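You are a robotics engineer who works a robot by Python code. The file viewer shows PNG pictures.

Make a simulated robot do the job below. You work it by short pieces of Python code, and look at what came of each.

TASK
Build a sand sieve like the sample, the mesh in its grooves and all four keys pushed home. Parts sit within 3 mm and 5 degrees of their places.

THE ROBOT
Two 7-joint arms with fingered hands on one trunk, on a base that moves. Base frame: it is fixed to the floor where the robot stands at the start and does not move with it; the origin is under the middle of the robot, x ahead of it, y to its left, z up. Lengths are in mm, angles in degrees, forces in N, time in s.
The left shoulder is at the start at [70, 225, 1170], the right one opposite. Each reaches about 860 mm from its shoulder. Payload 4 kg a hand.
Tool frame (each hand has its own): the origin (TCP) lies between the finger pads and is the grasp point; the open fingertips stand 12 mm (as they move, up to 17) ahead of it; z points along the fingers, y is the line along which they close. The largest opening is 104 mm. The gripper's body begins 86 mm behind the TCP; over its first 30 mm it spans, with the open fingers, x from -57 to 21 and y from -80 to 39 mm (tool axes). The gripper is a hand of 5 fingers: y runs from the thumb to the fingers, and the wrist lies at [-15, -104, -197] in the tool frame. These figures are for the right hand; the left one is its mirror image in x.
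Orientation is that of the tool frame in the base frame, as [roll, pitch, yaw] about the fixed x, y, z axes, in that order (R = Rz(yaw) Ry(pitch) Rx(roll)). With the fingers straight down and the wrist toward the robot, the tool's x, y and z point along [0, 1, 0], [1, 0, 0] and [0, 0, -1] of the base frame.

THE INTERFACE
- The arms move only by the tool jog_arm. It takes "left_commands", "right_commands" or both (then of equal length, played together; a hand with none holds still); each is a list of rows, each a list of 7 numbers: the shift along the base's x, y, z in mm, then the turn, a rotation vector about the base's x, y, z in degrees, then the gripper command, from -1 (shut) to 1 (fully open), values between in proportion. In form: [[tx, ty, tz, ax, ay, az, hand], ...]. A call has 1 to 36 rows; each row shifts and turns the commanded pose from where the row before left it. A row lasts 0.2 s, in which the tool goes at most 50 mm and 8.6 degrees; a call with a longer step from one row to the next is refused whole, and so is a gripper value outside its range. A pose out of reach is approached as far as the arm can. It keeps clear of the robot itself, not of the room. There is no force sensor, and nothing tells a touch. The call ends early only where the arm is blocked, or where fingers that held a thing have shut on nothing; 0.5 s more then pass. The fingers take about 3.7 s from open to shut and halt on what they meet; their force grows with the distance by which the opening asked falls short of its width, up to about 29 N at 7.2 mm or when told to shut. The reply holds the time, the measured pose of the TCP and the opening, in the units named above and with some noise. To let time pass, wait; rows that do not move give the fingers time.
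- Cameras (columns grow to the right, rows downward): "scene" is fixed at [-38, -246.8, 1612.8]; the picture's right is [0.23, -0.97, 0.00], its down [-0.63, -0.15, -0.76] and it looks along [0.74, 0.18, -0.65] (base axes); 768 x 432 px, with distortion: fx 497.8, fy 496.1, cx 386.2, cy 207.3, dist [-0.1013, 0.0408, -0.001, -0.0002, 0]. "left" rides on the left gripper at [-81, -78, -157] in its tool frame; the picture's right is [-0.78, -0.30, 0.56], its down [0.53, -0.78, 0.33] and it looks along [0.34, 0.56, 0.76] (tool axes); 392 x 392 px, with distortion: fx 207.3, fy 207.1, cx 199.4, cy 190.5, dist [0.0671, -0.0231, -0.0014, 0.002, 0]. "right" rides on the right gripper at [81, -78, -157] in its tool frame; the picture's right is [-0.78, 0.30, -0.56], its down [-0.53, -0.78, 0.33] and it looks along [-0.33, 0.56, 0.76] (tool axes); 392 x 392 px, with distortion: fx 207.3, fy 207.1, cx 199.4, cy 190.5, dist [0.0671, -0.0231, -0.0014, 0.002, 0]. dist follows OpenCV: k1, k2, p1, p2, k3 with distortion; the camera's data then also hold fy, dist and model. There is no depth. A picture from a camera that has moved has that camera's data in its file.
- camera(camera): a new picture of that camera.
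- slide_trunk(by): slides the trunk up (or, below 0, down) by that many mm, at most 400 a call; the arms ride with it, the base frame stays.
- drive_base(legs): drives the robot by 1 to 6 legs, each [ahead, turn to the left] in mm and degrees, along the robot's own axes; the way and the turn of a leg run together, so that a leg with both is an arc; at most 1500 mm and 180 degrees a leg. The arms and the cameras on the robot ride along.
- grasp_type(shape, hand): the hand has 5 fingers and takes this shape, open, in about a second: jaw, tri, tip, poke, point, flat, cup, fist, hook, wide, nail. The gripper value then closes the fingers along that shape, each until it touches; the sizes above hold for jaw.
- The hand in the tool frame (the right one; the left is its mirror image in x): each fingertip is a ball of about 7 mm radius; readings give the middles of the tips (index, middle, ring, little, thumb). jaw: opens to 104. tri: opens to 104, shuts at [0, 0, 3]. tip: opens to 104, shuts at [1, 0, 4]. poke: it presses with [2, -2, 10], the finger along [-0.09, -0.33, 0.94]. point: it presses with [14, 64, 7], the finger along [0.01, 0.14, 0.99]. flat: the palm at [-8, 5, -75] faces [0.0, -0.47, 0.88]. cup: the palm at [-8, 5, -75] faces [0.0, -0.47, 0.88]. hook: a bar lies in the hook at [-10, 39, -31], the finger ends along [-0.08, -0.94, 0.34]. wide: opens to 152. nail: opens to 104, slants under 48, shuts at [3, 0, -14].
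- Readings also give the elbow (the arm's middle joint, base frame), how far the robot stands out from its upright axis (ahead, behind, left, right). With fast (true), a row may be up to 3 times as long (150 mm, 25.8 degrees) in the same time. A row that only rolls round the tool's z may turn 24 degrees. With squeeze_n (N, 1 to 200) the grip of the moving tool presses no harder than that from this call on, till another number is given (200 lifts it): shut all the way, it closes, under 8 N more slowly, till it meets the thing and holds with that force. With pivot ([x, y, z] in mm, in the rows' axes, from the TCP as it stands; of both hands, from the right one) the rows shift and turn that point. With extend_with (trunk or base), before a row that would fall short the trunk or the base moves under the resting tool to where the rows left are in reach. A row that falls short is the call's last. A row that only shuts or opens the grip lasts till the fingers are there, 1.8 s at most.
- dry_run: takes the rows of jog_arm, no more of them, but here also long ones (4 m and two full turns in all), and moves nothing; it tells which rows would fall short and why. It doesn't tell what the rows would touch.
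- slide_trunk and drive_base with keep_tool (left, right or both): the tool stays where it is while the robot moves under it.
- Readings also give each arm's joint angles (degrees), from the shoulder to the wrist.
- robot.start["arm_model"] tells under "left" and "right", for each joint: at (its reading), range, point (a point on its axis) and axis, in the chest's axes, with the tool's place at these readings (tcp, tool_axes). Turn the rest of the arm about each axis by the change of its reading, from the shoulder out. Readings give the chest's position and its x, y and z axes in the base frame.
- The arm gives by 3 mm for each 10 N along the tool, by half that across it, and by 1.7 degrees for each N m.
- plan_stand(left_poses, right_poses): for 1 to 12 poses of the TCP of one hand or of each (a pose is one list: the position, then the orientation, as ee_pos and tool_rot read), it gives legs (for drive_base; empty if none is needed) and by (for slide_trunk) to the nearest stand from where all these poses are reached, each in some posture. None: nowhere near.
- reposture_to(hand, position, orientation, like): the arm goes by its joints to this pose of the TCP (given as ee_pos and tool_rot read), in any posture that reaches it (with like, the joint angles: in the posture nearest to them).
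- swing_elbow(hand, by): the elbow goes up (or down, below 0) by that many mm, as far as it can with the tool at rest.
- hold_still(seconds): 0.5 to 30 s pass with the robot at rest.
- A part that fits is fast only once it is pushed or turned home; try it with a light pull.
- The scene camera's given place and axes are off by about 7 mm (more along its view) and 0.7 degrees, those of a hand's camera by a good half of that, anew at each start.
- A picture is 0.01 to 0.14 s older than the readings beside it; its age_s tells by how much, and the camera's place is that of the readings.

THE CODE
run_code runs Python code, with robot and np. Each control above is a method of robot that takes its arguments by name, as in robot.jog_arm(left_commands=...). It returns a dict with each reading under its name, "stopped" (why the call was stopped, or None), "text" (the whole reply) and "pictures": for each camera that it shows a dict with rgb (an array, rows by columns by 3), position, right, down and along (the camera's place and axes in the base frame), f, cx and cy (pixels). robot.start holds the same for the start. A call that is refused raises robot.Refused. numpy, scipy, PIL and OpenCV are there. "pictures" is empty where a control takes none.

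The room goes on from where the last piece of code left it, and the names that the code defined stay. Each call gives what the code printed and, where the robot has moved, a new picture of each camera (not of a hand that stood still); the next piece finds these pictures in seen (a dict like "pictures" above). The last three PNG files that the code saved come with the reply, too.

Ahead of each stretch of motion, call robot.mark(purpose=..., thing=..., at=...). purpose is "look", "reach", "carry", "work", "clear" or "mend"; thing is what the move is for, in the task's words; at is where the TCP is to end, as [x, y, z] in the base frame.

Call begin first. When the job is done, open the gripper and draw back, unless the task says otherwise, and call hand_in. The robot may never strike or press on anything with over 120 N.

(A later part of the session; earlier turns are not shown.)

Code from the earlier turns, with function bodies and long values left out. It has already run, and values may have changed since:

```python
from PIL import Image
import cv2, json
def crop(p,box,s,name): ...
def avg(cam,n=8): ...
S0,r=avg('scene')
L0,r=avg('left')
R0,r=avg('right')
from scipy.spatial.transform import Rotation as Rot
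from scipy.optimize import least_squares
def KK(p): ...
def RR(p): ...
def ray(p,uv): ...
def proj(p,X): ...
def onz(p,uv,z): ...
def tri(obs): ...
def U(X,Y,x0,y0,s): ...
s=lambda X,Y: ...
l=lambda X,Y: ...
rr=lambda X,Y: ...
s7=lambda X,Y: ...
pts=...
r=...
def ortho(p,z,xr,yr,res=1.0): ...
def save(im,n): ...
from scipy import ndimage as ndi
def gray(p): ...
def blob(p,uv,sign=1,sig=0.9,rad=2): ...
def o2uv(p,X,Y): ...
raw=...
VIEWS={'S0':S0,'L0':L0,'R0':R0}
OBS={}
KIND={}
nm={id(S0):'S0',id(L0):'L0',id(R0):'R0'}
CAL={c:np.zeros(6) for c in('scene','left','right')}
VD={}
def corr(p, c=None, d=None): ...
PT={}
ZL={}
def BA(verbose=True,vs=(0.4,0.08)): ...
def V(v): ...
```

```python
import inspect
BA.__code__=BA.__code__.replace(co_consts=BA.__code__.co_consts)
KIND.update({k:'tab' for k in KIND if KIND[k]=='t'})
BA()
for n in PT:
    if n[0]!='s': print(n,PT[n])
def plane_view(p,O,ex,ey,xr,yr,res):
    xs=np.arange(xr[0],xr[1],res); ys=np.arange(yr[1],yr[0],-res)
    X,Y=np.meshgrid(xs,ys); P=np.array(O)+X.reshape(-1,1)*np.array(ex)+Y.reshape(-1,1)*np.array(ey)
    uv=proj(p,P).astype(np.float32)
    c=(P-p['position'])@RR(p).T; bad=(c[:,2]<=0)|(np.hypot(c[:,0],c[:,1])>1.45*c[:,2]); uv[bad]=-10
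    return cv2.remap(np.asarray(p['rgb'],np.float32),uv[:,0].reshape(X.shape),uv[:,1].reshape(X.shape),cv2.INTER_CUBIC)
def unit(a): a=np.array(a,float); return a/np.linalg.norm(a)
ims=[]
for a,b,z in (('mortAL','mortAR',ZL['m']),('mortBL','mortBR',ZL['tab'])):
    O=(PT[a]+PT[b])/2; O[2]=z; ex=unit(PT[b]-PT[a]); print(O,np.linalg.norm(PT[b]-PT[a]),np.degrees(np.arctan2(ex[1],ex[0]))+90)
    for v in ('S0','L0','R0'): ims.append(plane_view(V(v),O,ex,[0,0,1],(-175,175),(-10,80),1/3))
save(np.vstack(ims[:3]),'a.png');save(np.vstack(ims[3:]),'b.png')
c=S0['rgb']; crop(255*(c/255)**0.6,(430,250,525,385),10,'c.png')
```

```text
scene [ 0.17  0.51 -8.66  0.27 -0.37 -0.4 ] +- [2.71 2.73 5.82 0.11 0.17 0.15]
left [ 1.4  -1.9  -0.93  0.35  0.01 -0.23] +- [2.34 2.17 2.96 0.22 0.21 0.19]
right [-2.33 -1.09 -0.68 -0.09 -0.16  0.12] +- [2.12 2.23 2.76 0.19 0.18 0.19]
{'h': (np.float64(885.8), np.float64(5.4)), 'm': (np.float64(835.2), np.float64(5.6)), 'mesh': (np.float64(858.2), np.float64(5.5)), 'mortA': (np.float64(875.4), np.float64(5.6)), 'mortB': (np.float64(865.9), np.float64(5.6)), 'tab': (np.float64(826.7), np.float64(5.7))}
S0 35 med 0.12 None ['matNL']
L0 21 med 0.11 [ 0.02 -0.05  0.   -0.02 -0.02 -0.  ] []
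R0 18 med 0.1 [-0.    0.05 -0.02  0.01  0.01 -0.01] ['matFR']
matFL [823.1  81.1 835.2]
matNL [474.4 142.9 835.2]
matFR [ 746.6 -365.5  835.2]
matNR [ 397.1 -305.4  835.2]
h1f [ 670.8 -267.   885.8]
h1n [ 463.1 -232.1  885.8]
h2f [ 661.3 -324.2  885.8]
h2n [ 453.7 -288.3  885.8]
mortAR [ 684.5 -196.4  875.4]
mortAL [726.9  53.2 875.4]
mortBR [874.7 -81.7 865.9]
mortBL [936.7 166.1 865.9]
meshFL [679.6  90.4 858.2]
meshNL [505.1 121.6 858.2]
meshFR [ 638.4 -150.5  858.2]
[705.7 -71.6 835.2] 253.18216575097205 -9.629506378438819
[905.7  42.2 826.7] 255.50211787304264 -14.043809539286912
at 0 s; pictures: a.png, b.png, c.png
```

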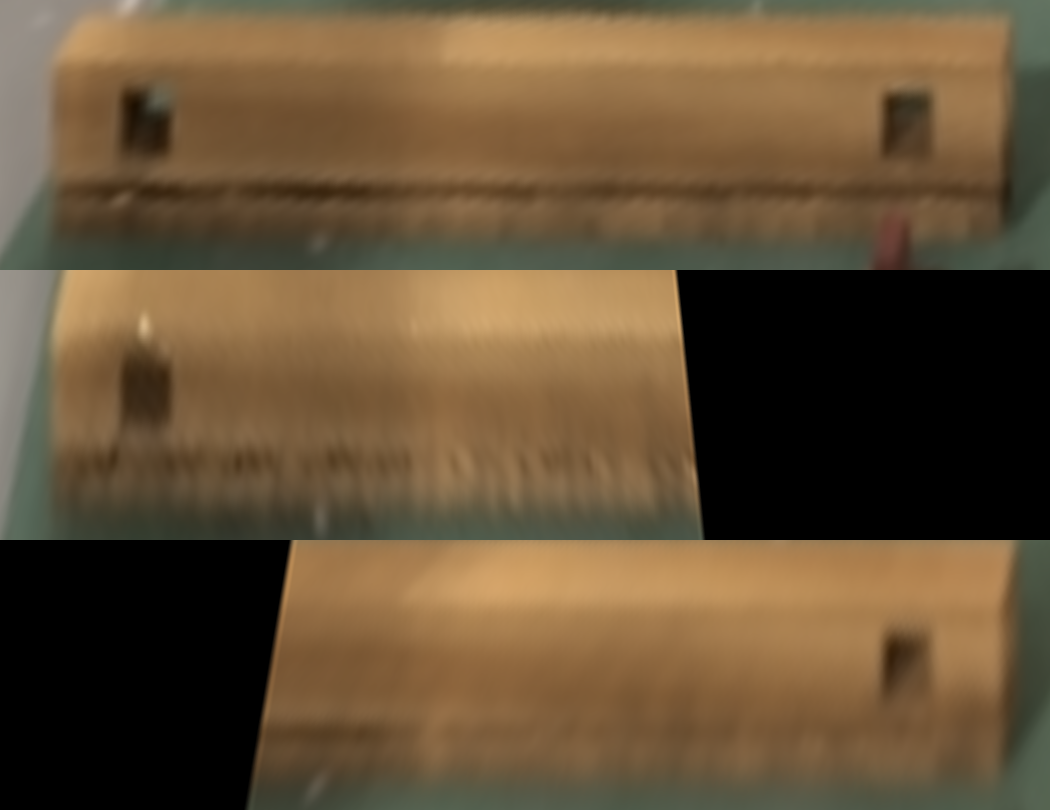

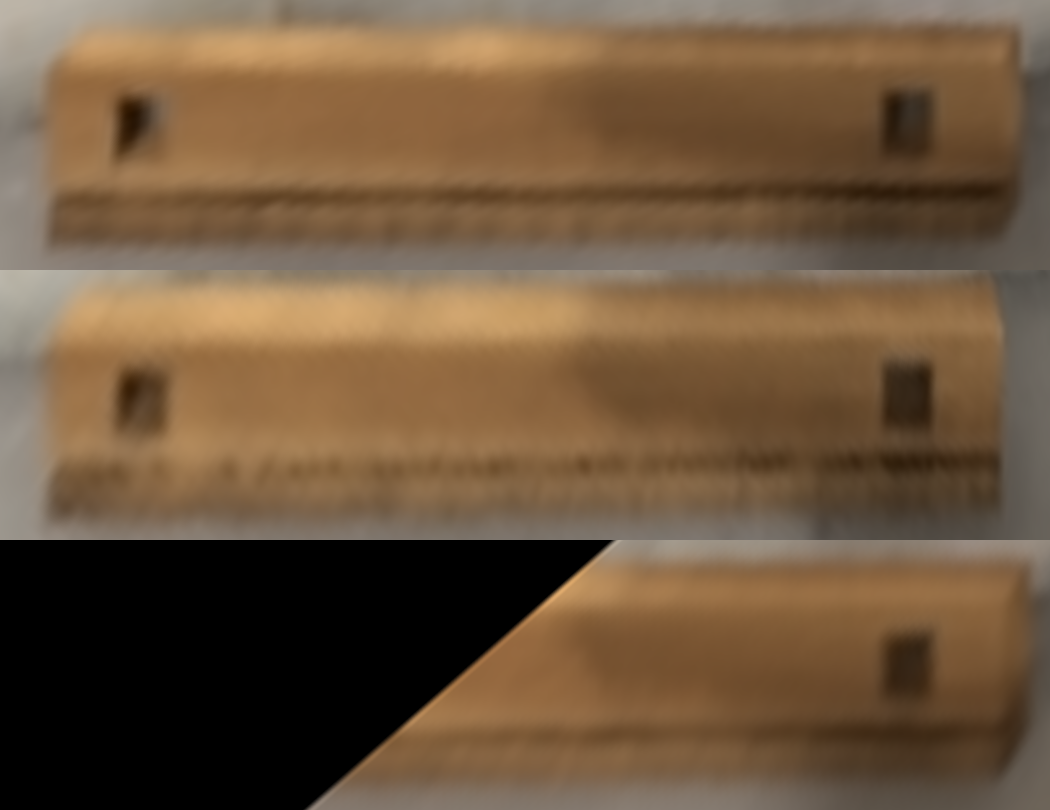

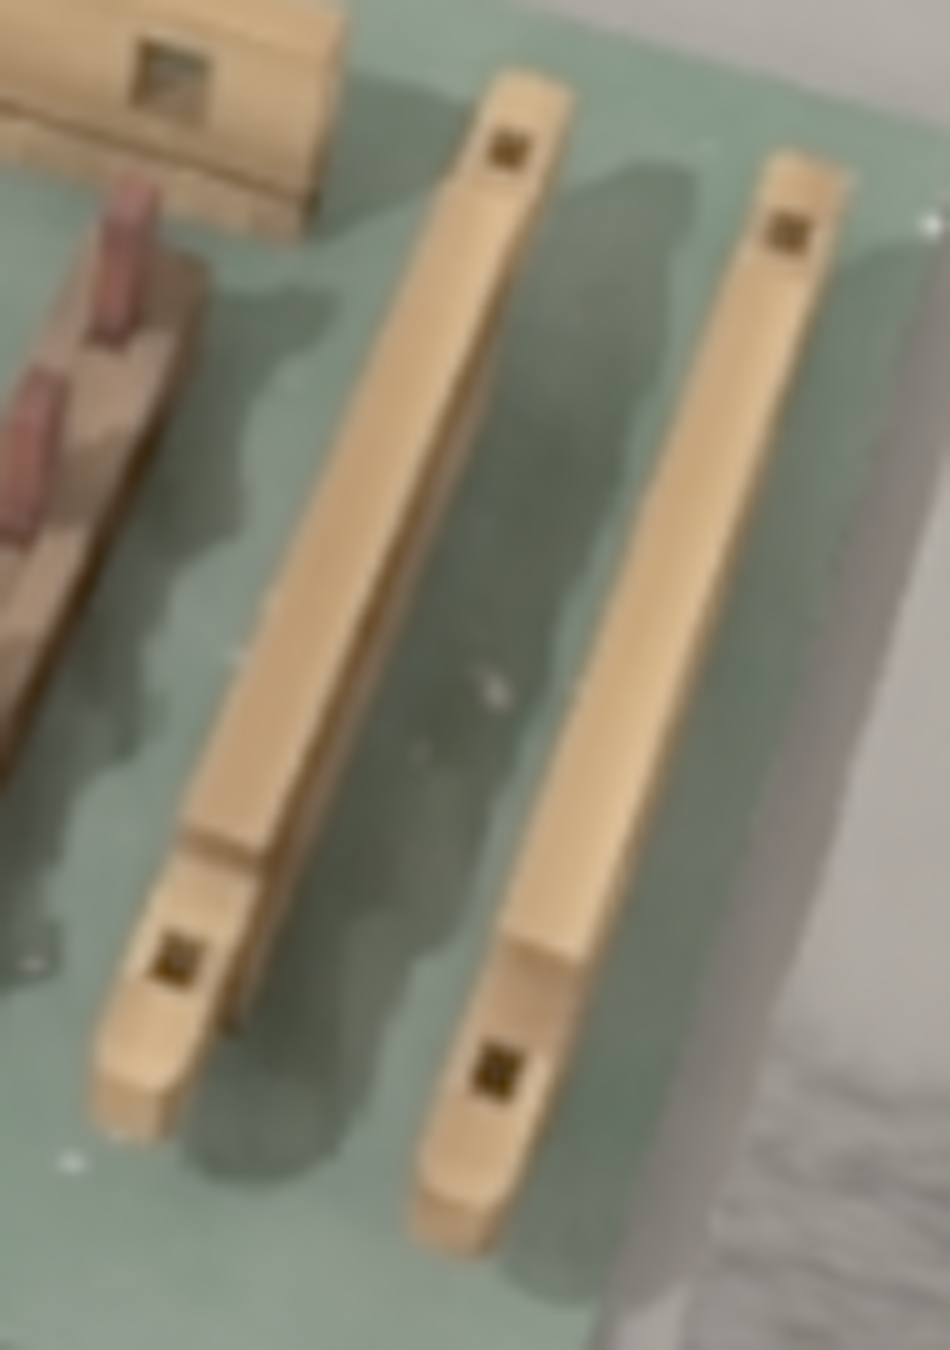

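```python
TH=np.radians(-9.8); EU=np.array([np.cos(TH),np.sin(TH),0]); EV=np.array([-np.sin(TH),np.cos(TH),0]); EZ=np.array([0,0,1.]); RW=np.c_[EU,EV,EZ]
W=lambda X:np.array(X,float)@RW      # base -> table (u,v,z)
B=lambda w:np.array(w,float)@RW.T
def top(p,z,ur,vr,res,grid=50):
    im=plane_view(p,[0,0,z],-EV,EU,(-vr[1],-vr[0]),ur,res); im=np.clip(im,0,255).astype(np.uint8).copy()
    if grid:
        for u in range(int(np.ceil(ur[0]/grid))*grid,int(ur[1]),grid):
            y=int(round((ur[1]-u)/res)); cv2.putText(im,str(u),(0,y),0,0.4,(255,255,0),1)
            for v in range(int(np.ceil(vr[0]/grid))*grid,int(vr[1]),grid):
                x=int(round((vr[1]-v)/res)); cv2.drawMarker(im,(x,y),(0,255,255),cv2.MARKER_CROSS,5,1); cv2.putText(im,str(v),(x,12),0,0.4,(255,255,0),1)
    return im
save(top(V('S0'),ZL['tab'],(350,1000),(-280,800),0.8),'a.png')
save(top(V('L0'),ZL['tab'],(350,1000),(-280,900),0.8),'b.png')
s6=lambda X,Y:(V('S0'),U(X,Y,90,90,6)); l5=lambda X,Y:(V('L0'),U(X,Y,60,170,5))
for n,o in {'keyN':[s6(615,820),l5(600,665)],'keyF':[s6(1000,450),l5(547,180)],'sideN':[s6(510,868),l5(582,755)],'sideN2':[s6(425,845),l5(513,768)]}.items():
    X,e=tri(o); print(n,W(X),e)
for q in [(655,812),(880,595),(1000,490),(575,900)]: print(W(onz(*s6(*q),ZL['tab'])))
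for q in [(615,722),(380,777),(565,290)]: print(W(onz(*l5(*q),ZL['tab'])))
for n in PT:
    if n[0]!='s': print(n,W(PT[n]))
```

```text
keyN [561.  465.1 884. ] [0. 0.]
keyF [803.8 460.7 895.4] [0.3 0.3]
sideN [528.1 486.8 878.1] [1.7 1.7]
sideN2 [528.1 531.8 873.2] [0.6 0.6]
[615.4 509.3 826.7]
[768.2 512.3 826.7]
[854.1 509.6 826.7]
[561.8 504.3 826.7]
[538.7 504.7 826.7]
[535.  674.3 826.7]
[769.1 510.6 826.7]
matFL [797.3 220.1 835.2]
matNL [443.1 221.5 835.2]
matFR [ 797.9 -233.1  835.2]
matNR [ 443.3 -233.3  835.2]
h1f [ 706.5 -148.9  885.8]
h1n [ 495.8 -149.9  885.8]
h2f [ 706.8 -206.9  885.8]
h2n [ 496.1 -206.8  885.8]
mortAR [708.  -77.  875.4]
mortAL [707.2 176.2 875.4]
mortBR [875.9  68.3 865.9]
mortBL [894.8 323.1 865.9]
meshFL [654.2 204.8 858.2]
meshNL [477.1 205.8 858.2]
meshFR [654.7 -39.7 858.2]
at 0 s; pictures: a.png, b.png
```

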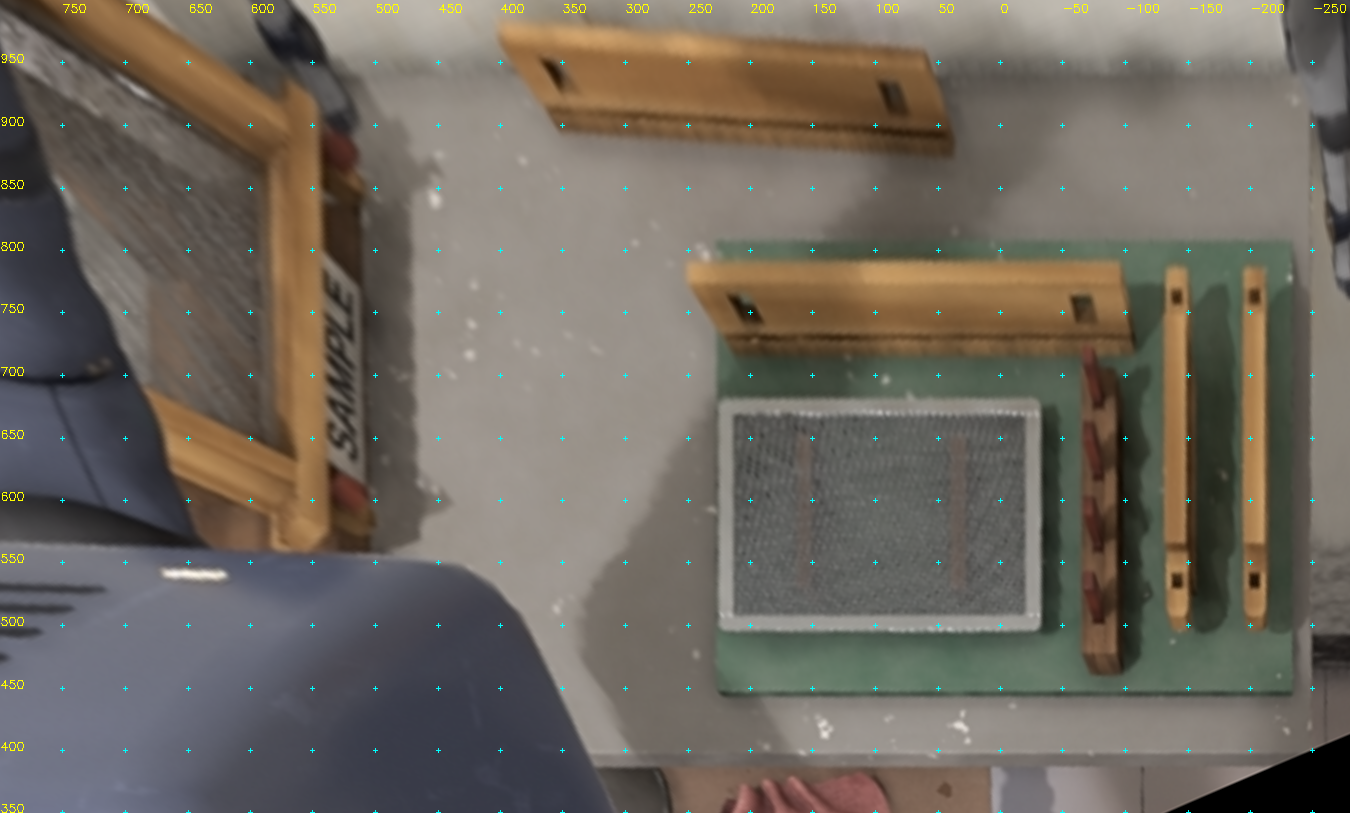

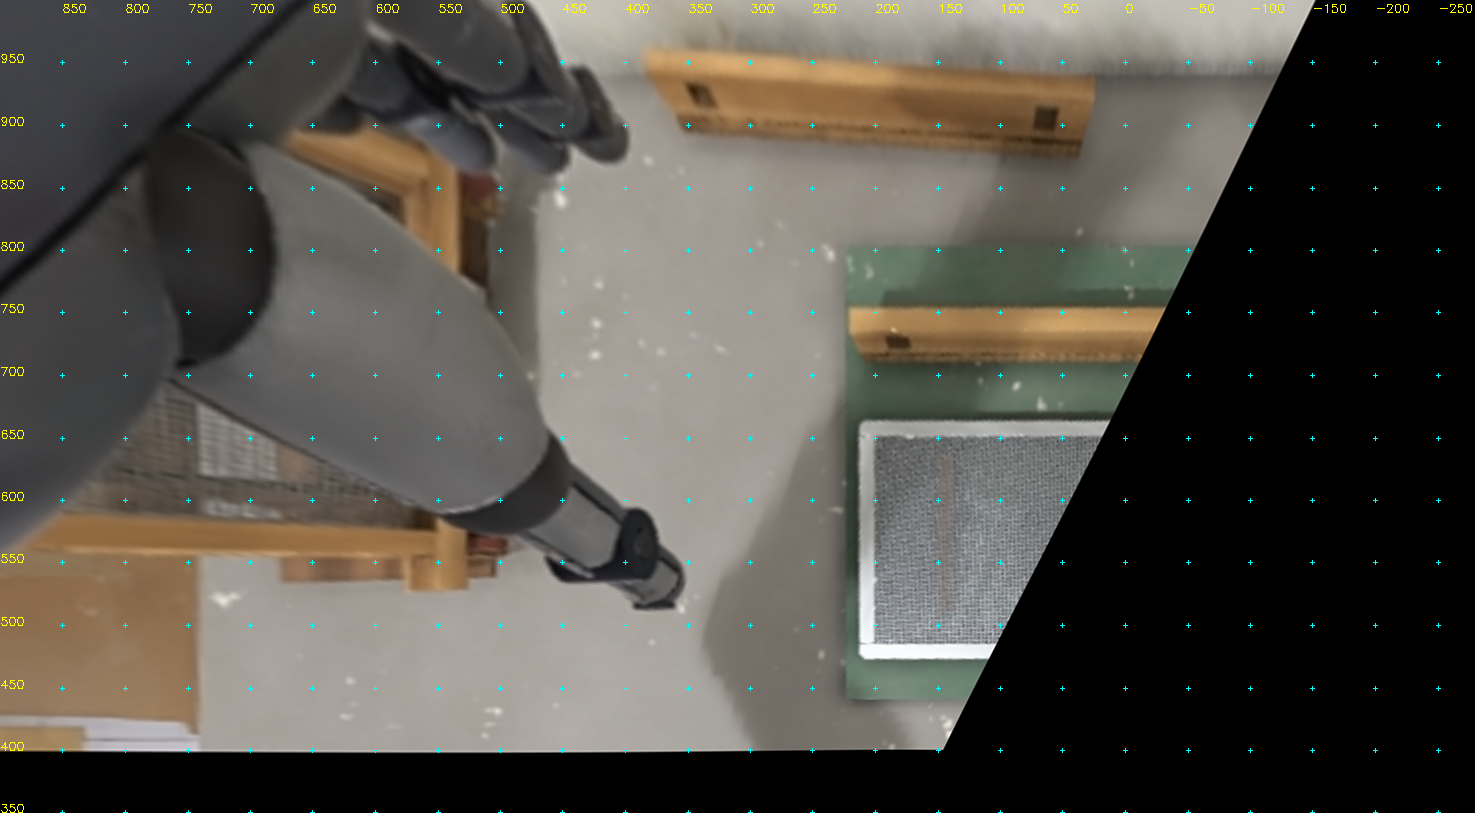

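```python
R_DOWN=Rot.from_matrix(np.c_[EV,EU,-EZ])
def ori(yaw,tilt=(0,0,0)): return Rot.from_rotvec(np.radians(B(tilt)))*Rot.from_euler('z',yaw,degrees=True)*R_DOWN
def pose(w,yaw,tilt=(0,0,0)): return (B(w),ori(yaw,tilt))
def rd(r,h): return (np.array(r[h+'_ee_pos'],float),Rot.from_euler('xyz',r[h+'_tool_rot'],degrees=True))
CMD={h:rd(robot.start,h) for h in('left','right')}; GR={'left':1.,'right':1.}
gw=lambda w:float(np.clip(w/52-1,-1,1))
def dense(P,rad):
    X=[np.r_[P[0][0],0.]]
    for i in range(1,len(P)): X.append(np.r_[P[i][0],i])
    out=[X[0]]
    def line(a,b): 
        for t in np.linspace(0,1,40)[1:]: out.append(a+(b-a)*t)
    for i in range(1,len(P)-1):
        a,b,c=X[i-1],X[i],X[i+1]; r_=rad[i-1] if np.ndim(rad) else rad
        p=b+(a-b)*min(.5,r_/(np.linalg.norm((a-b)[:3])+1e-6)); q=b+(c-b)*min(.5,r_/(np.linalg.norm((c-b)[:3])+1e-6))
        line(out[-1],p)
        for t in np.linspace(0,1,30)[1:]: out.append((1-t)**2*p+2*t*(1-t)*b+t*t*q)
    line(out[-1],X[-1]); return np.array(out)
from scipy.spatial.transform import Slerp
def ease(n):
    w=np.ones(n); k=min(2,n//3)
    for i in range(k): w[i]=w[-1-i]=(i+1)/(k+1)
    return np.cumsum(w)/w.sum()
def path(h,wps,v=32,w=6.5,rad=40,n=None,start=None):
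    P=[start or CMD[h]]+list(wps); D=dense(P,rad); sl=Slerp(np.arange(len(P)),Rot.concatenate([p[1] for p in P]))
    Rs=sl(np.clip(D[:,3],0,len(P)-1)); c=np.maximum(np.linalg.norm(np.diff(D[:,:3],axis=0),axis=1)/v,np.degrees((Rs[1:]*Rs[:-1].inv()).magnitude())/w)+1e-9
    c=np.r_[0,np.cumsum(c)]
    if n is None:
        n=max(1,int(np.ceil(c[-1])))
        while np.diff(np.r_[0,ease(n)]).max()*c[-1]>1.0001: n+=1
    t=ease(n)*c[-1]; Q=np.array([np.interp(t,c,D[:,k]) for k in range(4)]).T
    return [(q[:3],sl(np.clip(q[3],0,len(P)-1))) for q in Q]
def rows_of(h,seq,g=None,start=None):
    p,R=start or CMD[h]; rows=[]
    gs=np.broadcast_to(GR[h] if g is None else g,(len(seq),))
    for (q,S),gg in zip(seq,gs):
        rows.append([float(x) for x in np.r_[q-p,np.degrees((S*R.inv()).as_rotvec()),gg]]); p,R=q,S
    return rows
LOG=[]; LAST=robot.start
def wdesc(P):
    M=(P[1]*R_DOWN.inv()).as_matrix(); M=RW.T@M@RW; yaw=np.degrees(np.arctan2(M[1,0]-M[0,1],M[0,0]+M[1,1]))
    t=np.degrees((Rot.from_matrix(M)*Rot.from_euler('z',-yaw,degrees=True)).as_rotvec()); return W(P[0]),round(yaw,2),np.round(t[:2],2).tolist()
def report(r):
    print('t',r['time_s'],'stopped:',r['stopped'])
    for h in('left','right'):
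        m=rd(r,h); print(' ',h,*wdesc(m),'err',W(m[0]-CMD[h][0]),W(np.degrees((m[1]*CMD[h][1].inv()).as_rotvec())),'w',r[h+'_width'],'q',np.round(r[h+'_joint angles']).astype(int))
def play(left=None,right=None,gl=None,gr=None,dry=False,quiet=False,**kw):
    global LAST
    seqs={h:s_ for h,s_ in(('left',left),('right',right)) if s_}; G={'left':gl,'right':gr}
    rows={h:rows_of(h,seqs[h],G[h]) for h in seqs}; n=len(next(iter(rows.values())))
    if dry:
        r=robot.dry_run(**{h+'_commands':rows[h] for h in rows}); print(n,r['text']); return r
    for i in range(0,n,36):
        r=robot.jog_arm(**{h+'_commands':rows[h][i:i+36] for h in rows},**kw); j=min(n,i+36)-1
        for h in rows: CMD[h]=seqs[h][j]; GR[h]=rows[h][j][6]
        LAST=r; LOG.append((dict(CMD),{k:v for k,v in r.items() if k!='pictures'}))
        if r['stopped']: print('STOPPED',r['text']); break
    if not quiet: report(r)
    return r
def both(lw,rw,**kw):
    n=max(len(path('left',lw,**kw)),len(path('right',rw,**kw))); return dict(left=path('left',lw,n=n,**kw),right=path('right',rw,n=n,**kw))
def mark(p,t,w): robot.mark(purpose=p,thing=t,at=[float(x) for x in B(w)])
ZM=835
play(right=[pose((600,-90,1020),0),pose((716,50,950),0),pose((716,50,879),0),pose((716,50,930),0),pose((589,217,930),90),pose((589,217,879),90),pose((589,217,950),90),pose((601,-207,950),90),pose((601,-207,879),90),pose((601,-207,970),90),pose((462,75,970),0),pose((462,75,879),0)],
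     left=[pose((450,420,1030),-70)]*12,dry=True)
```

```text
12 right hand would fall short: row 2, 3, 4, 5, 6, 7, 8, 9, 11, 12 (row 2: joint 1, 2 at its end (1 is at the shoulder); short by 132.0 mm and 0.0 degrees; another posture of the arm reaches the last pose; with extend_with the robot looks for a place from which the rows are in reach)
left fingertips at the last pose, as now bent (base frame): [[518.0, 279.0, 1027.0], [535.0, 281.0, 1026.0], [552.0, 283.0, 1030.0], [567.0, 289.0, 1049.0], [504.0, 395.0, 1028.0]]
right fingertips at the last pose, as now bent (base frame): [[526.0, -8.0, 877.0], [524.0, -25.0, 876.0], [521.0, -42.0, 880.0], [516.0, -57.0, 899.0], [410.0, 6.0, 878.0]]
at 0 s; pictures: scene
```

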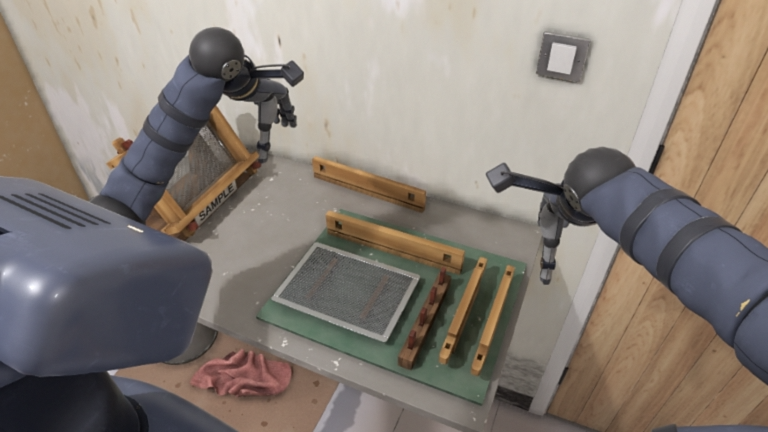

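```python
AM=robot.start['arm_model']
def rod(a,t):
    K=np.array([[0,-a[2],a[1]],[a[2],0,-a[0]],[-a[1],a[0],0]]); return np.eye(3)+np.sin(t)*K+(1-np.cos(t))*K@K
def chest(r=None):
    r=r or LAST; return np.array(r['chest position'],float),np.array(r['chest axes'],float).T
def fk(h,q,ch):
    m=AM[h]; R=ch[1].copy(); t=ch[0].copy(); P=[];A=[]
    for i in range(7):
        a=unit(m['axis'][i]); p=np.array(m['point'][i]); P.append(R@p+t); A.append(R@a)
        Q=rod(a,np.radians(q[i]-m['at'][i])); t=t+R@(p-Q@p); R=R@Q
    return R@np.array(m['tcp'])+t,R@np.array(m['tool_axes']).T,np.array(P),np.array(A)
LIM=np.array(AM['left']['range'])
def ik(h,P,q0,ch,it=60,null=0.0):
    q=np.array(q0,float); Rt=P[1].as_matrix()
    for k in range(it):
        p,R,Pj,A=fk(h,q,ch); e=np.r_[(P[0]-p)/300,Rot.from_matrix(Rt@R.T).as_rotvec()]
        J=np.r_[np.cross(A,p-Pj).T/300,A.T]; Ji=J.T@np.linalg.inv(J@J.T+1e-3*np.eye(6)); d=Ji@e
        if null and k<it-8:
            x=(q-LIM.mean(1))/(np.ptp(LIM,axis=1)/2); d+=(np.eye(7)-Ji@J)@(-null*x**5)
        elif np.linalg.norm(e)<1e-4: break
        q=np.clip(q+np.degrees(d*min(1,0.4/(np.abs(d).max()+1e-9))),LIM[:,0],LIM[:,1])
    return q,np.linalg.norm(e)*300,Pj
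def sols(h,P,ch,n=40):
    rng=np.random.default_rng(0); out=[]
    for i in range(n):
        q,e,Pj=ik(h,P,rng.uniform(LIM[:,0],LIM[:,1]),ch,it=80,null=0.3)
        if e<1 and not any(np.abs(q-o[0]).max()<15 for o in out): out.append((q,W(Pj[3]),min((q-LIM[:,0]).min(),(LIM[:,1]-q).min())))
    return out
ch=chest()
for w,y in [((716,50,879),0),((589,217,879),90),((601,-207,879),90),((462,100,879),0),((716,122,879),0),((716,229,910),0),((716,229,910),90),((440,-45,885),90)]:
    print(w,y)
    for o in sols('right',pose(w,y),ch,25): print('   ',o[0].round(),o[1].round(),round(o[2]))
```

```text
(716, 50, 879) 0
    [ 58.   5. -44.  62.  14. -79.  45.] [ 393. -175. 1008.] 28
    [  88.   13. -105.   62. -121.   59. -107.] [ 437. -210. 1153.] 36
    [  49.  -16.   -5.   62.  159.   78. -159.] [340. -77. 976.] 5
    [ 75.  14. -79.  62.  41. -70.  63.] [ 427. -215. 1087.] 37
(589, 217, 879) 90
    [ 76.   0. -79.  49. -85.  58. 140.] [ 420. -137. 1092.] 23
    [ 68.  -2. -61.  49.  77. -66. -40.] [ 406. -126. 1057.] 21
    [ 82.   1. -94.  49. -70.  51. 138.] [ 426. -138. 1122.] 24
(601, -207, 879) 90
    [  97.  -12.  119.   77.  -82.  -95. -144.] [ 420. -106. 1202.] 11
    [-65. 138.  23.  77.  -4.  49.  77.] [ 375. -380. 1260.] 1
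    [ 64.  56. -65.  76. -71.  73. 112.] [ 332. -437. 1088.] 42
    [ 50.  49. -40.  77.  95. -84. -66.] [ 327. -417. 1036.] 31
    [ 74.  58. -82.  76. -62.  67. 109.] [ 337. -441. 1119.] 48
    [100. -10. 124.  77.  94.  91.  35.] [ 421. -116. 1218.] 13
(462, 100, 879) 0
    [  98.    9. -115.  111. -126.   81.  -60.] [ 435. -186. 1206.] 32
    [  18.  -16.  -37.  111.  150.  105. -146.] [200. -91. 875.] 7
    [  23.   -9.  -42.  111.  -21. -109.   42.] [ 237. -122.  879.] 6
    [  85.   13. -102.  111.   46.  -93.  111.] [ 436. -210. 1135.] 22
(716, 122, 879) 0
    [ 66.  -4. -53.  47.  18. -74.  52.] [ 400. -118. 1046.] 19
    [  86.   -0. -105.   47. -118.   60. -110.] [ 428. -134. 1144.] 23
    [  56.  -22.   -4.   47.  153.   72. -152.] [ 344.  -39. 1015.] 1
    [ 76.   0. -79.  47.  40. -68.  62.] [ 420. -137. 1093.] 23
(716, 229, 910) 0
(716, 229, 910) 90
(440, -45, 885) 90
    [-56. 146.  27. 118. -21.  12. 109.] [ 374. -345. 1309.] 1
    [ 43.  49. -49. 118.  81. -71. -25.] [ 312. -416. 1012.] 26
    [ 81.  56. -96. 118. -87.  46. 156.] [ 346. -435. 1135.] 16
    [-64. 136.  40. 118. 120. -20. -38.] [ 370. -387. 1264.] 2
at 0 s; pictures: none, as the robot has not moved
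```

```python
def repost(h,P,like):
    global LAST
    r=robot.reposture_to(hand=h,position=[float(x) for x in P[0]],orientation=[float(x) for x in P[1].as_euler('xyz',degrees=True)],like=[float(x) for x in like])
    CMD[h]=P; LAST=r; LOG.append((dict(CMD),{k:v for k,v in r.items() if k!='pictures'})); report(r); return r
def snap(name,cam,n=4):
    p,_=avg(cam,n); p.pop('ims'); p['cam']=cam; p['tool']={h:rd(LAST,h) for h in('left','right')}; p['cmd']=dict(CMD); VIEWS[name]=p; return p
Pm=pose((600,-90,1020),0)
q,e,_=ik('right',Pm,[70,30,-75,90,50,-80,60],chest()); print(q,e)
mark('reach','side on the mat',(716,50,879))
r=repost('right',Pm,q); print(r['text'])
snap('R1','right'); crop(VIEWS['R1'],(0,60,300,392),4,'a.png')
```

```text
[ 79.7  44.6 -68.3 108.9  52.6 -92.5  66.5] 0.007210172830421534
t 3.6 stopped: None
  left [ 597.4  221.5 1152.3] 9.8 [0.08, 0.12] err [ 0.2 -0.1 -0.1] [0. 0. 0.] w 103.8 q [  78   14  -35   86   35 -113   36]
  right [ 601.4  -91.1 1018.8] -0.0 [0.1, -0.1] err [ 1.4 -1.1 -1.2] [ 0.1 -0.1 -0. ] w 103.8 q [ 78  44 -66 109  52 -94  66]
time_s: 3.6
left_ee_pos: [626.4, 116.6, 1152.3]
left_tool_rot: [-179.9, -0.1, 90.0]
left_width: 103.8
left_shape: jaw
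left_fingertips: [[-5.8, 58.2, 2.7], [10.7, 59.0, 4.2], [28.4, 60.2, 0.1], [42.3, 56.4, -18.9], [0.1, -59.0, 1.1]]
left_joint angles: [78.4, 14.0, -35.3, 86.2, 35.0, -112.7, 36.0]
left_elbow: [390.4, 294.8, 1120.1]
right_ee_pos: [577.1, -192.1, 1018.8]
right_tool_rot: [179.9, -0.1, 80.2]
right_width: 103.8
right_shape: jaw
right_fingertips: [[5.3, 57.7, 3.0], [-11.3, 59.3, 3.8], [-27.1, 59.2, 0.4], [-43.3, 57.0, -19.6], [-0.1, -58.9, 2.3]]
right_joint angles: [78.2, 44.2, -66.2, 109.0, 51.7, -93.6, 65.7]
right_elbow: [320.6, -442.1, 1126.3]
trunk travel left (down, up): [-665.0, 275.0]
robot x, y, heading: [-0.1, 1.0, 0.4]
stands out: [702.0, 270.0, 369.0, 517.0]
chest position: [0.5, -0.5, 1169.7]
chest axes: [[1.0, 0.0, -0.0001], [0.0, 1.0, 0.0002], [0.0001, -0.0002, 1.0]]
at 4 s; pictures: scene, right, a.png
```

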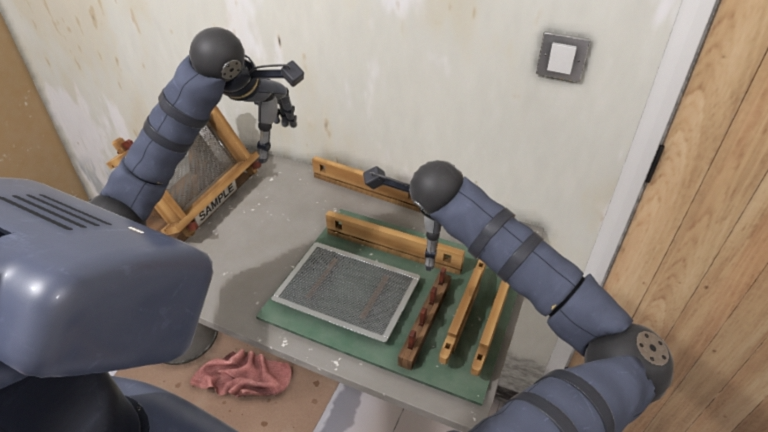

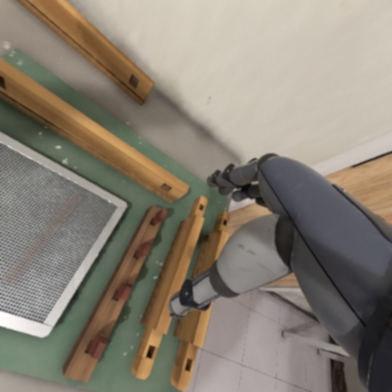

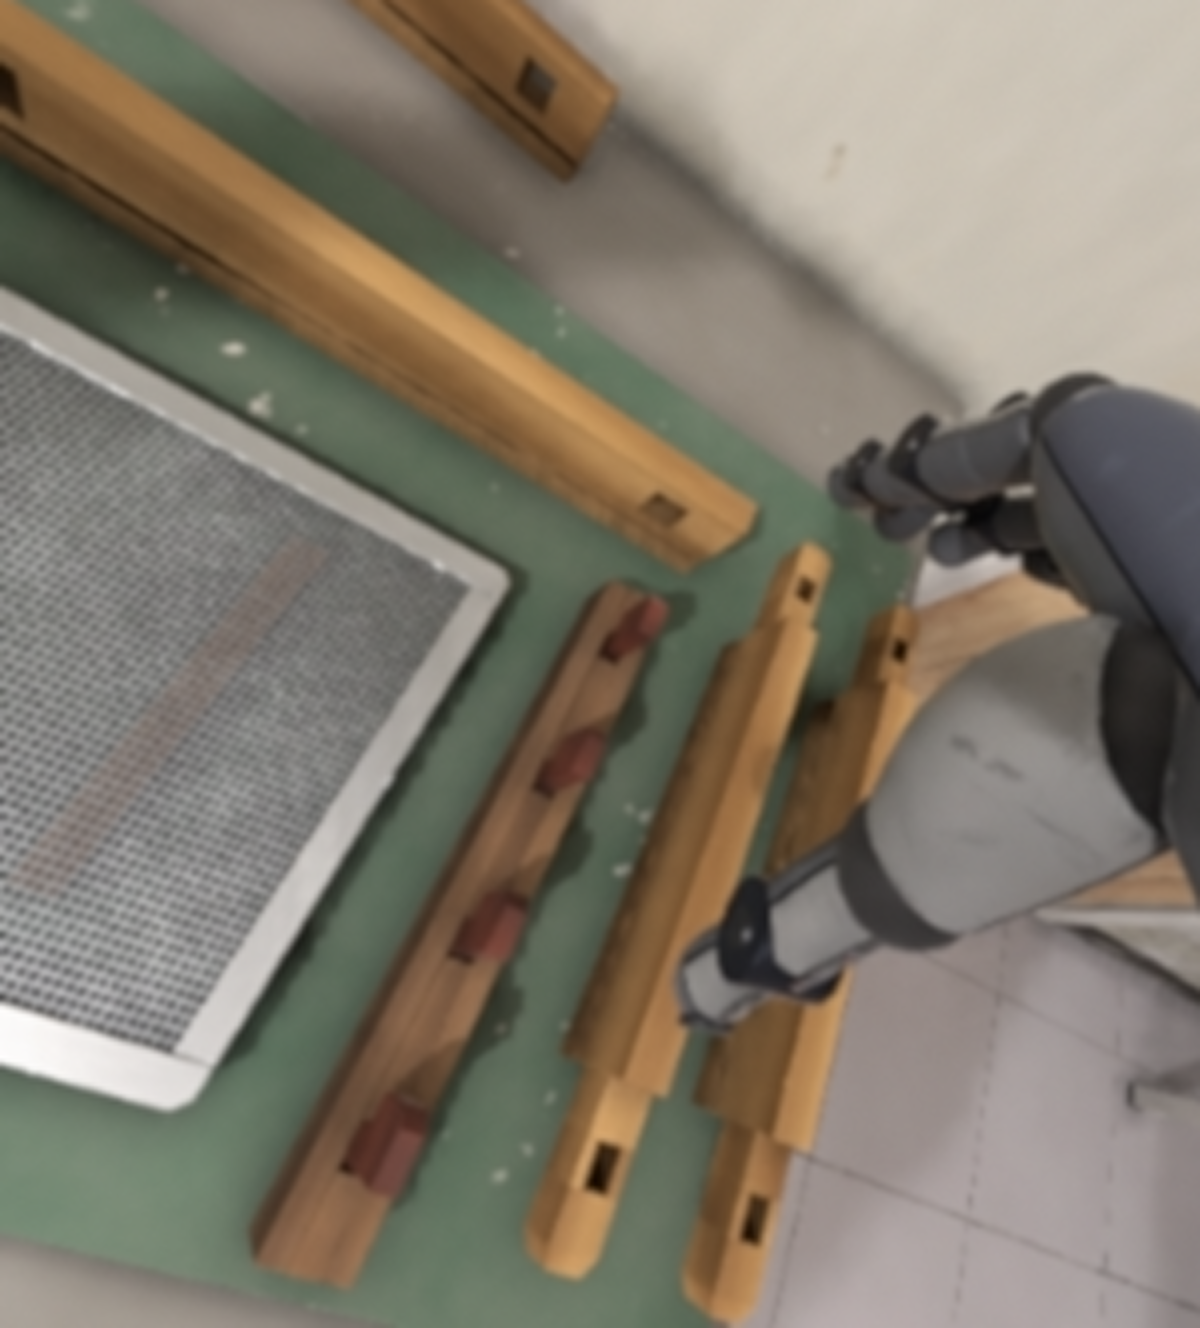

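```python
def sharp(p,sig=1.0,it=12):
    im=np.asarray(p['rgb'],np.float32)+1; e=im.copy(); g=lambda a:cv2.GaussianBlur(a,(0,0),sig)
    for i in range(it): e*=g(im/g(e))
    q=dict(p); q['rgb']=e-1; return q
def gam(p,g=0.7): return 255*(np.clip(p['rgb'],0,255)/255)**g
q=sharp(VIEWS['R1'],0.9,20)
crop(gam(q),(55,270,225,392),8,'a.png'); crop(gam(q),(110,170,240,300),9,'b.png')
crop(gam(sharp(S0,0.6,15)),(140,130,280,250),9,'c.png')
```

```text
at 4 s; pictures: a.png, b.png, c.png
```

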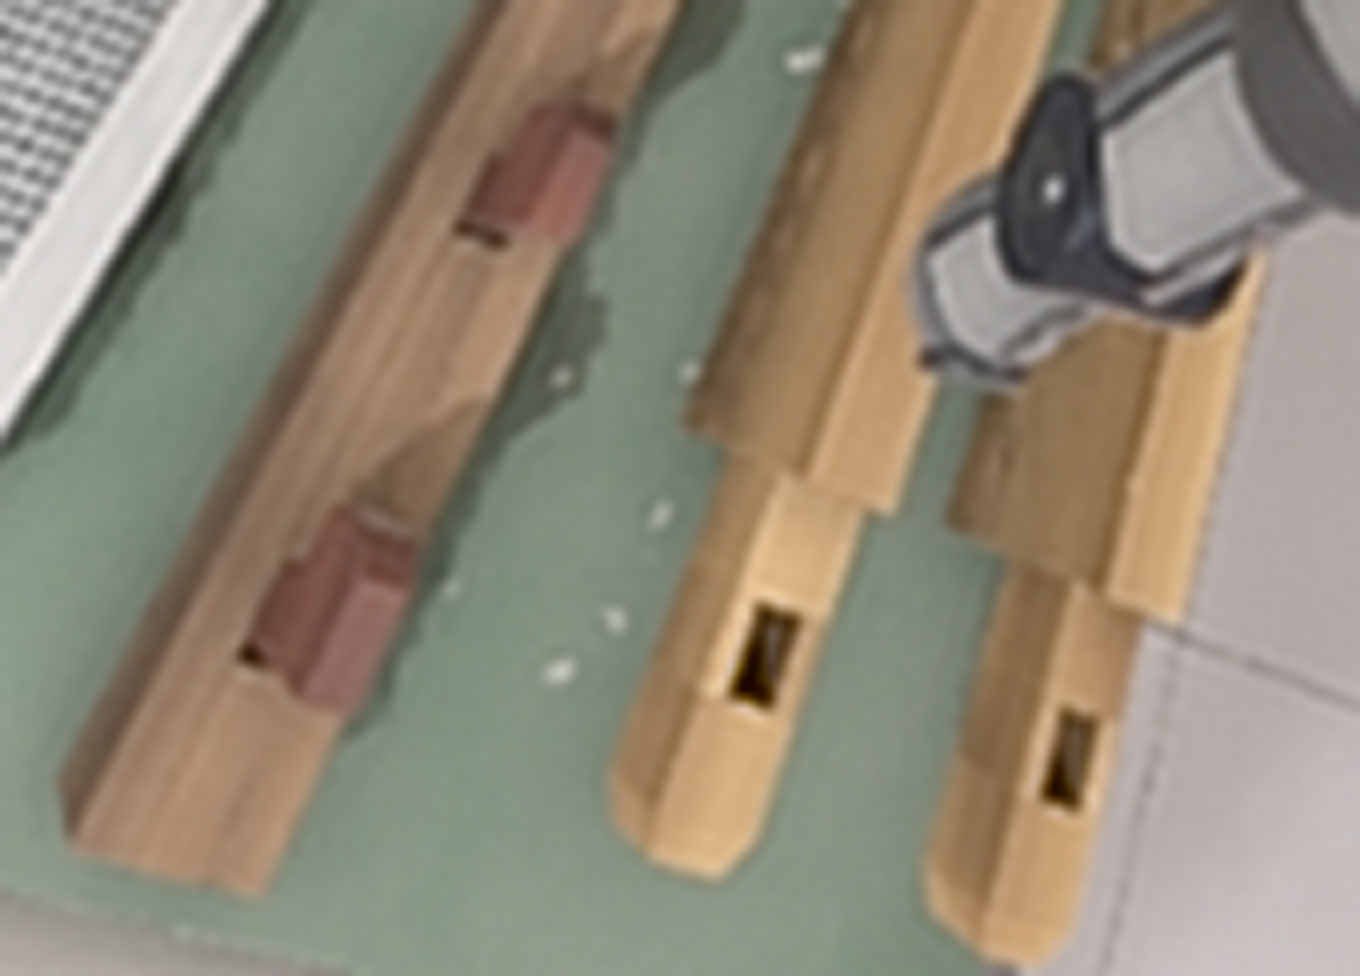

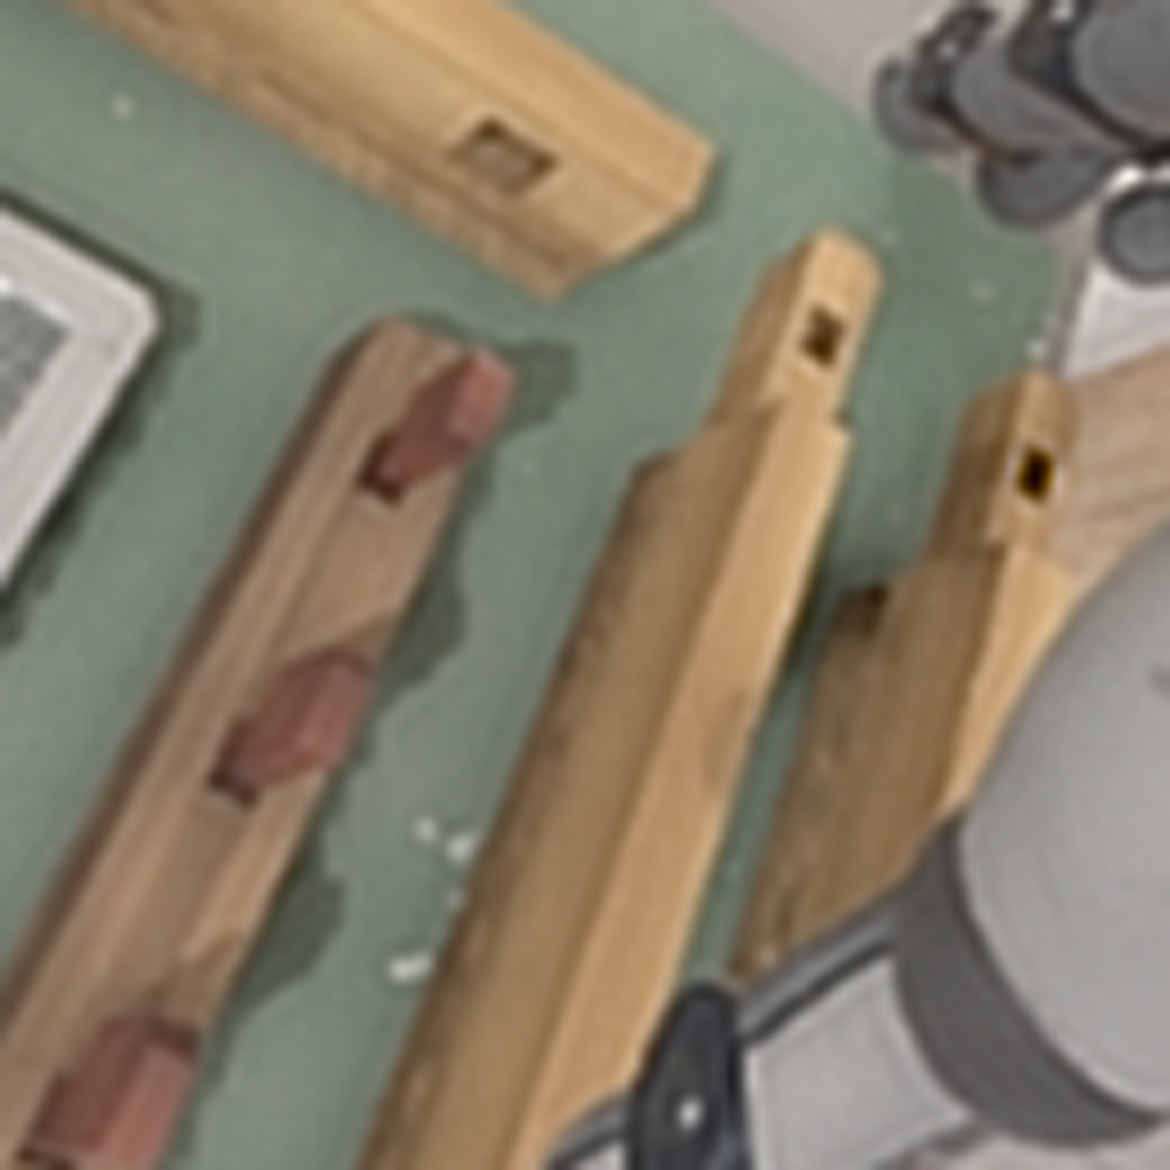

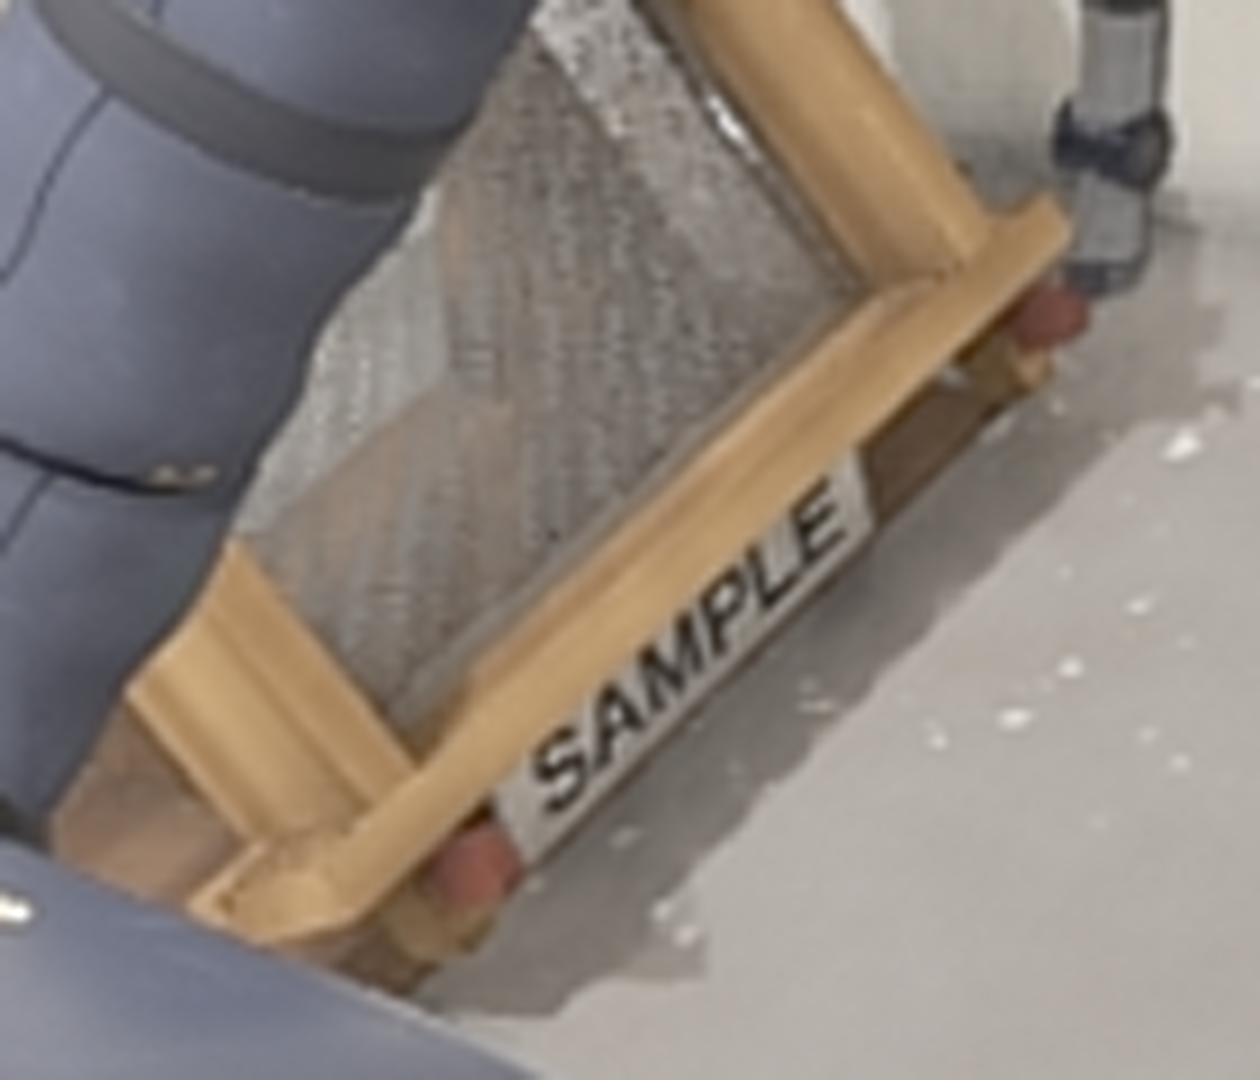

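```python
KIND.update({k:'tab' for k in KIND if KIND[k]=='t'})
def onmat(w): return 445<w[0]<796 and -231<w[1]<219
def detect(vn,thr=2.0):
    p=VIEWS[vn]; blob(p,(50,50)); D=p[('dog',0.9)]; pc=V(vn); out=[]
    bg=cv2.medianBlur(np.clip(p['rgb'],0,255).astype(np.uint8),9).astype(float); g=gray(p)
    for v,u in zip(*np.where((D==ndi.maximum_filter(D,5))&(D>thr))):
        if min(u,v)<6 or u>D.shape[1]-7 or v>D.shape[0]-7: continue
        a=np.linspace(0,2*np.pi,16,endpoint=False); ring=ndi.map_coordinates(g,[v+3.6*np.sin(a),u+3.6*np.cos(a)],order=1)
        if np.ptp(ring)>0.6*(g[v,u]-np.median(ring)): continue
        uv,st=blob(p,(u,v),rad=1)
        if uv is None: continue
        w=W(onz(pc,uv,ZL['m'])); k='m'; c=bg[v,u]
        if onmat(w):
            if c[1]-c[0]<12: continue
        else:
            w=W(onz(pc,uv,ZL['tab'])); k='tab'
            if not(400<w[0]<935 and -245<w[1]<740) or not(0<c[0]-c[2]<28): continue
        out.append((uv,w,k))
    return out
CAND={}
def addview(vn,tol=3.0):
    n0=0
    for uv,w,k in detect(vn):
        best=None;bd=tol
        for n in OBS:
            if n[0]!='s' or KIND[n]!=k: continue
            if n in PT: X=W(PT[n])
            else: v0,u0=next(iter(OBS[n].items())); X=W(onz(V(v0),u0,ZL[k]))
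            d=np.linalg.norm((X-w)[:2])
            if d<bd: best,bd=n,d
        if best is None: best='s%d'%(100+len(OBS)); OBS[best]={}; KIND[best]=k
        else: n0+=1
        OBS[best][vn]=uv
    return n0
r4=lambda X,Y:np.array(U(X,Y,0,60,4))
for n,q in {'h1f':(806,589),'h1n':(604,1168),'h2f':(900,650),'h2n':(755,1220),'mortAR':(662,510),'mortBR':(536,85)}.items(): OBS[n]['R1']=r4(*q)
for n in ['matFR','matNL','matNR','matFL']: OBS.pop(n)
print([addview(v) for v in('S0','L0','R0','R1')])
BA()
for n in PT:
    if n[0]!='s': print(n,W(PT[n]))
```

```text
[14, 18, 4, 4]
scene [  0.17   1.26 -10.53   0.28  -0.44  -0.44] +- [2.61 2.37 3.61 0.09 0.13 0.13]
left [ 0.8  -1.24  0.02  0.3  -0.05 -0.27] +- [2.08 2.08 2.47 0.2  0.18 0.17]
right [-1.94 -1.71 -0.16 -0.09 -0.27  0.06] +- [1.99 2.03 2.45 0.15 0.14 0.15]
{'h': (np.float64(883.3), np.float64(2.8)), 'm': (np.float64(833.0), np.float64(2.9)), 'mesh': (np.float64(855.9), np.float64(3.2)), 'mortA': (np.float64(873.3), np.float64(3.2)), 'mortB': (np.float64(863.6), np.float64(3.3)), 'tab': (np.float64(824.3), np.float64(3.0))}
S0 39 med 0.1 None []
L0 28 med 0.07 [ 0.02 -0.03 -0.   -0.01 -0.02  0.  ] []
R0 16 med 0.1 [-0.1   0.09 -0.11  0.01  0.03 -0.01] []
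R1 10 med 0.1 [ 0.1  -0.05  0.1   0.01 -0.02  0.01] []
matFL [797.3 220.1 835.2]
matNL [443.1 221.5 835.2]
matFR [ 797.9 -233.1  835.2]
matNR [ 443.3 -233.3  835.2]
h1f [ 707.6 -148.3  883.3]
h1n [ 496.1 -149.4  883.3]
h2f [ 708.  -206.2  883.3]
h2n [ 496.2 -206.6  883.3]
mortAR [708.3 -76.  873.3]
mortAL [707.7 178.2 873.3]
mortBR [877.3  70.3 863.6]
mortBL [896.  326.1 863.6]
meshFL [654.5 206.8 855.9]
meshNL [476.7 207.6 855.9]
meshFR [655.4 -38.5 855.9]
at 4 s; pictures: none, as the robot has not moved
```

```python
mark('reach','side on the mat',(716,51,877))
m=both([pose((470,410,1030),-75)],[pose((716,51,935),0)])
play(**m,gl=gw(50),gr=gw(50))
snap('R2','right'); snap('L2','left'); snap('S2','scene')
crop(gam(sharp(VIEWS['R2'],0.9,15),.8),(0,0,300,392),3.5,'a.png'); crop(gam(VIEWS['L2'],.8),(130,0,392,392),3.5,'b.png'); crop(gam(sharp(VIEWS['S2'],0.6,10),.8),(90,70,290,260),6,'c.png')
```

```text
t 7.5 stopped: None
  left [ 469.   409.4 1031.5] -74.9 [0.0, 0.0] err [-1.  -0.6  1.5] [0.  0.  0.1] w 49.9 q [  61   51  -31   81   99 -104  -58]
  right [715.9  50.6 934.6] -0.0 [0.1, -0.1] err [-0.1 -0.4 -0.4] [ 0.1 -0.1 -0. ] w 49.4 q [ 77  14 -73  65  41 -77  60]
at 7 s; pictures: scene, right, left, a.png, b.png, c.png
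```

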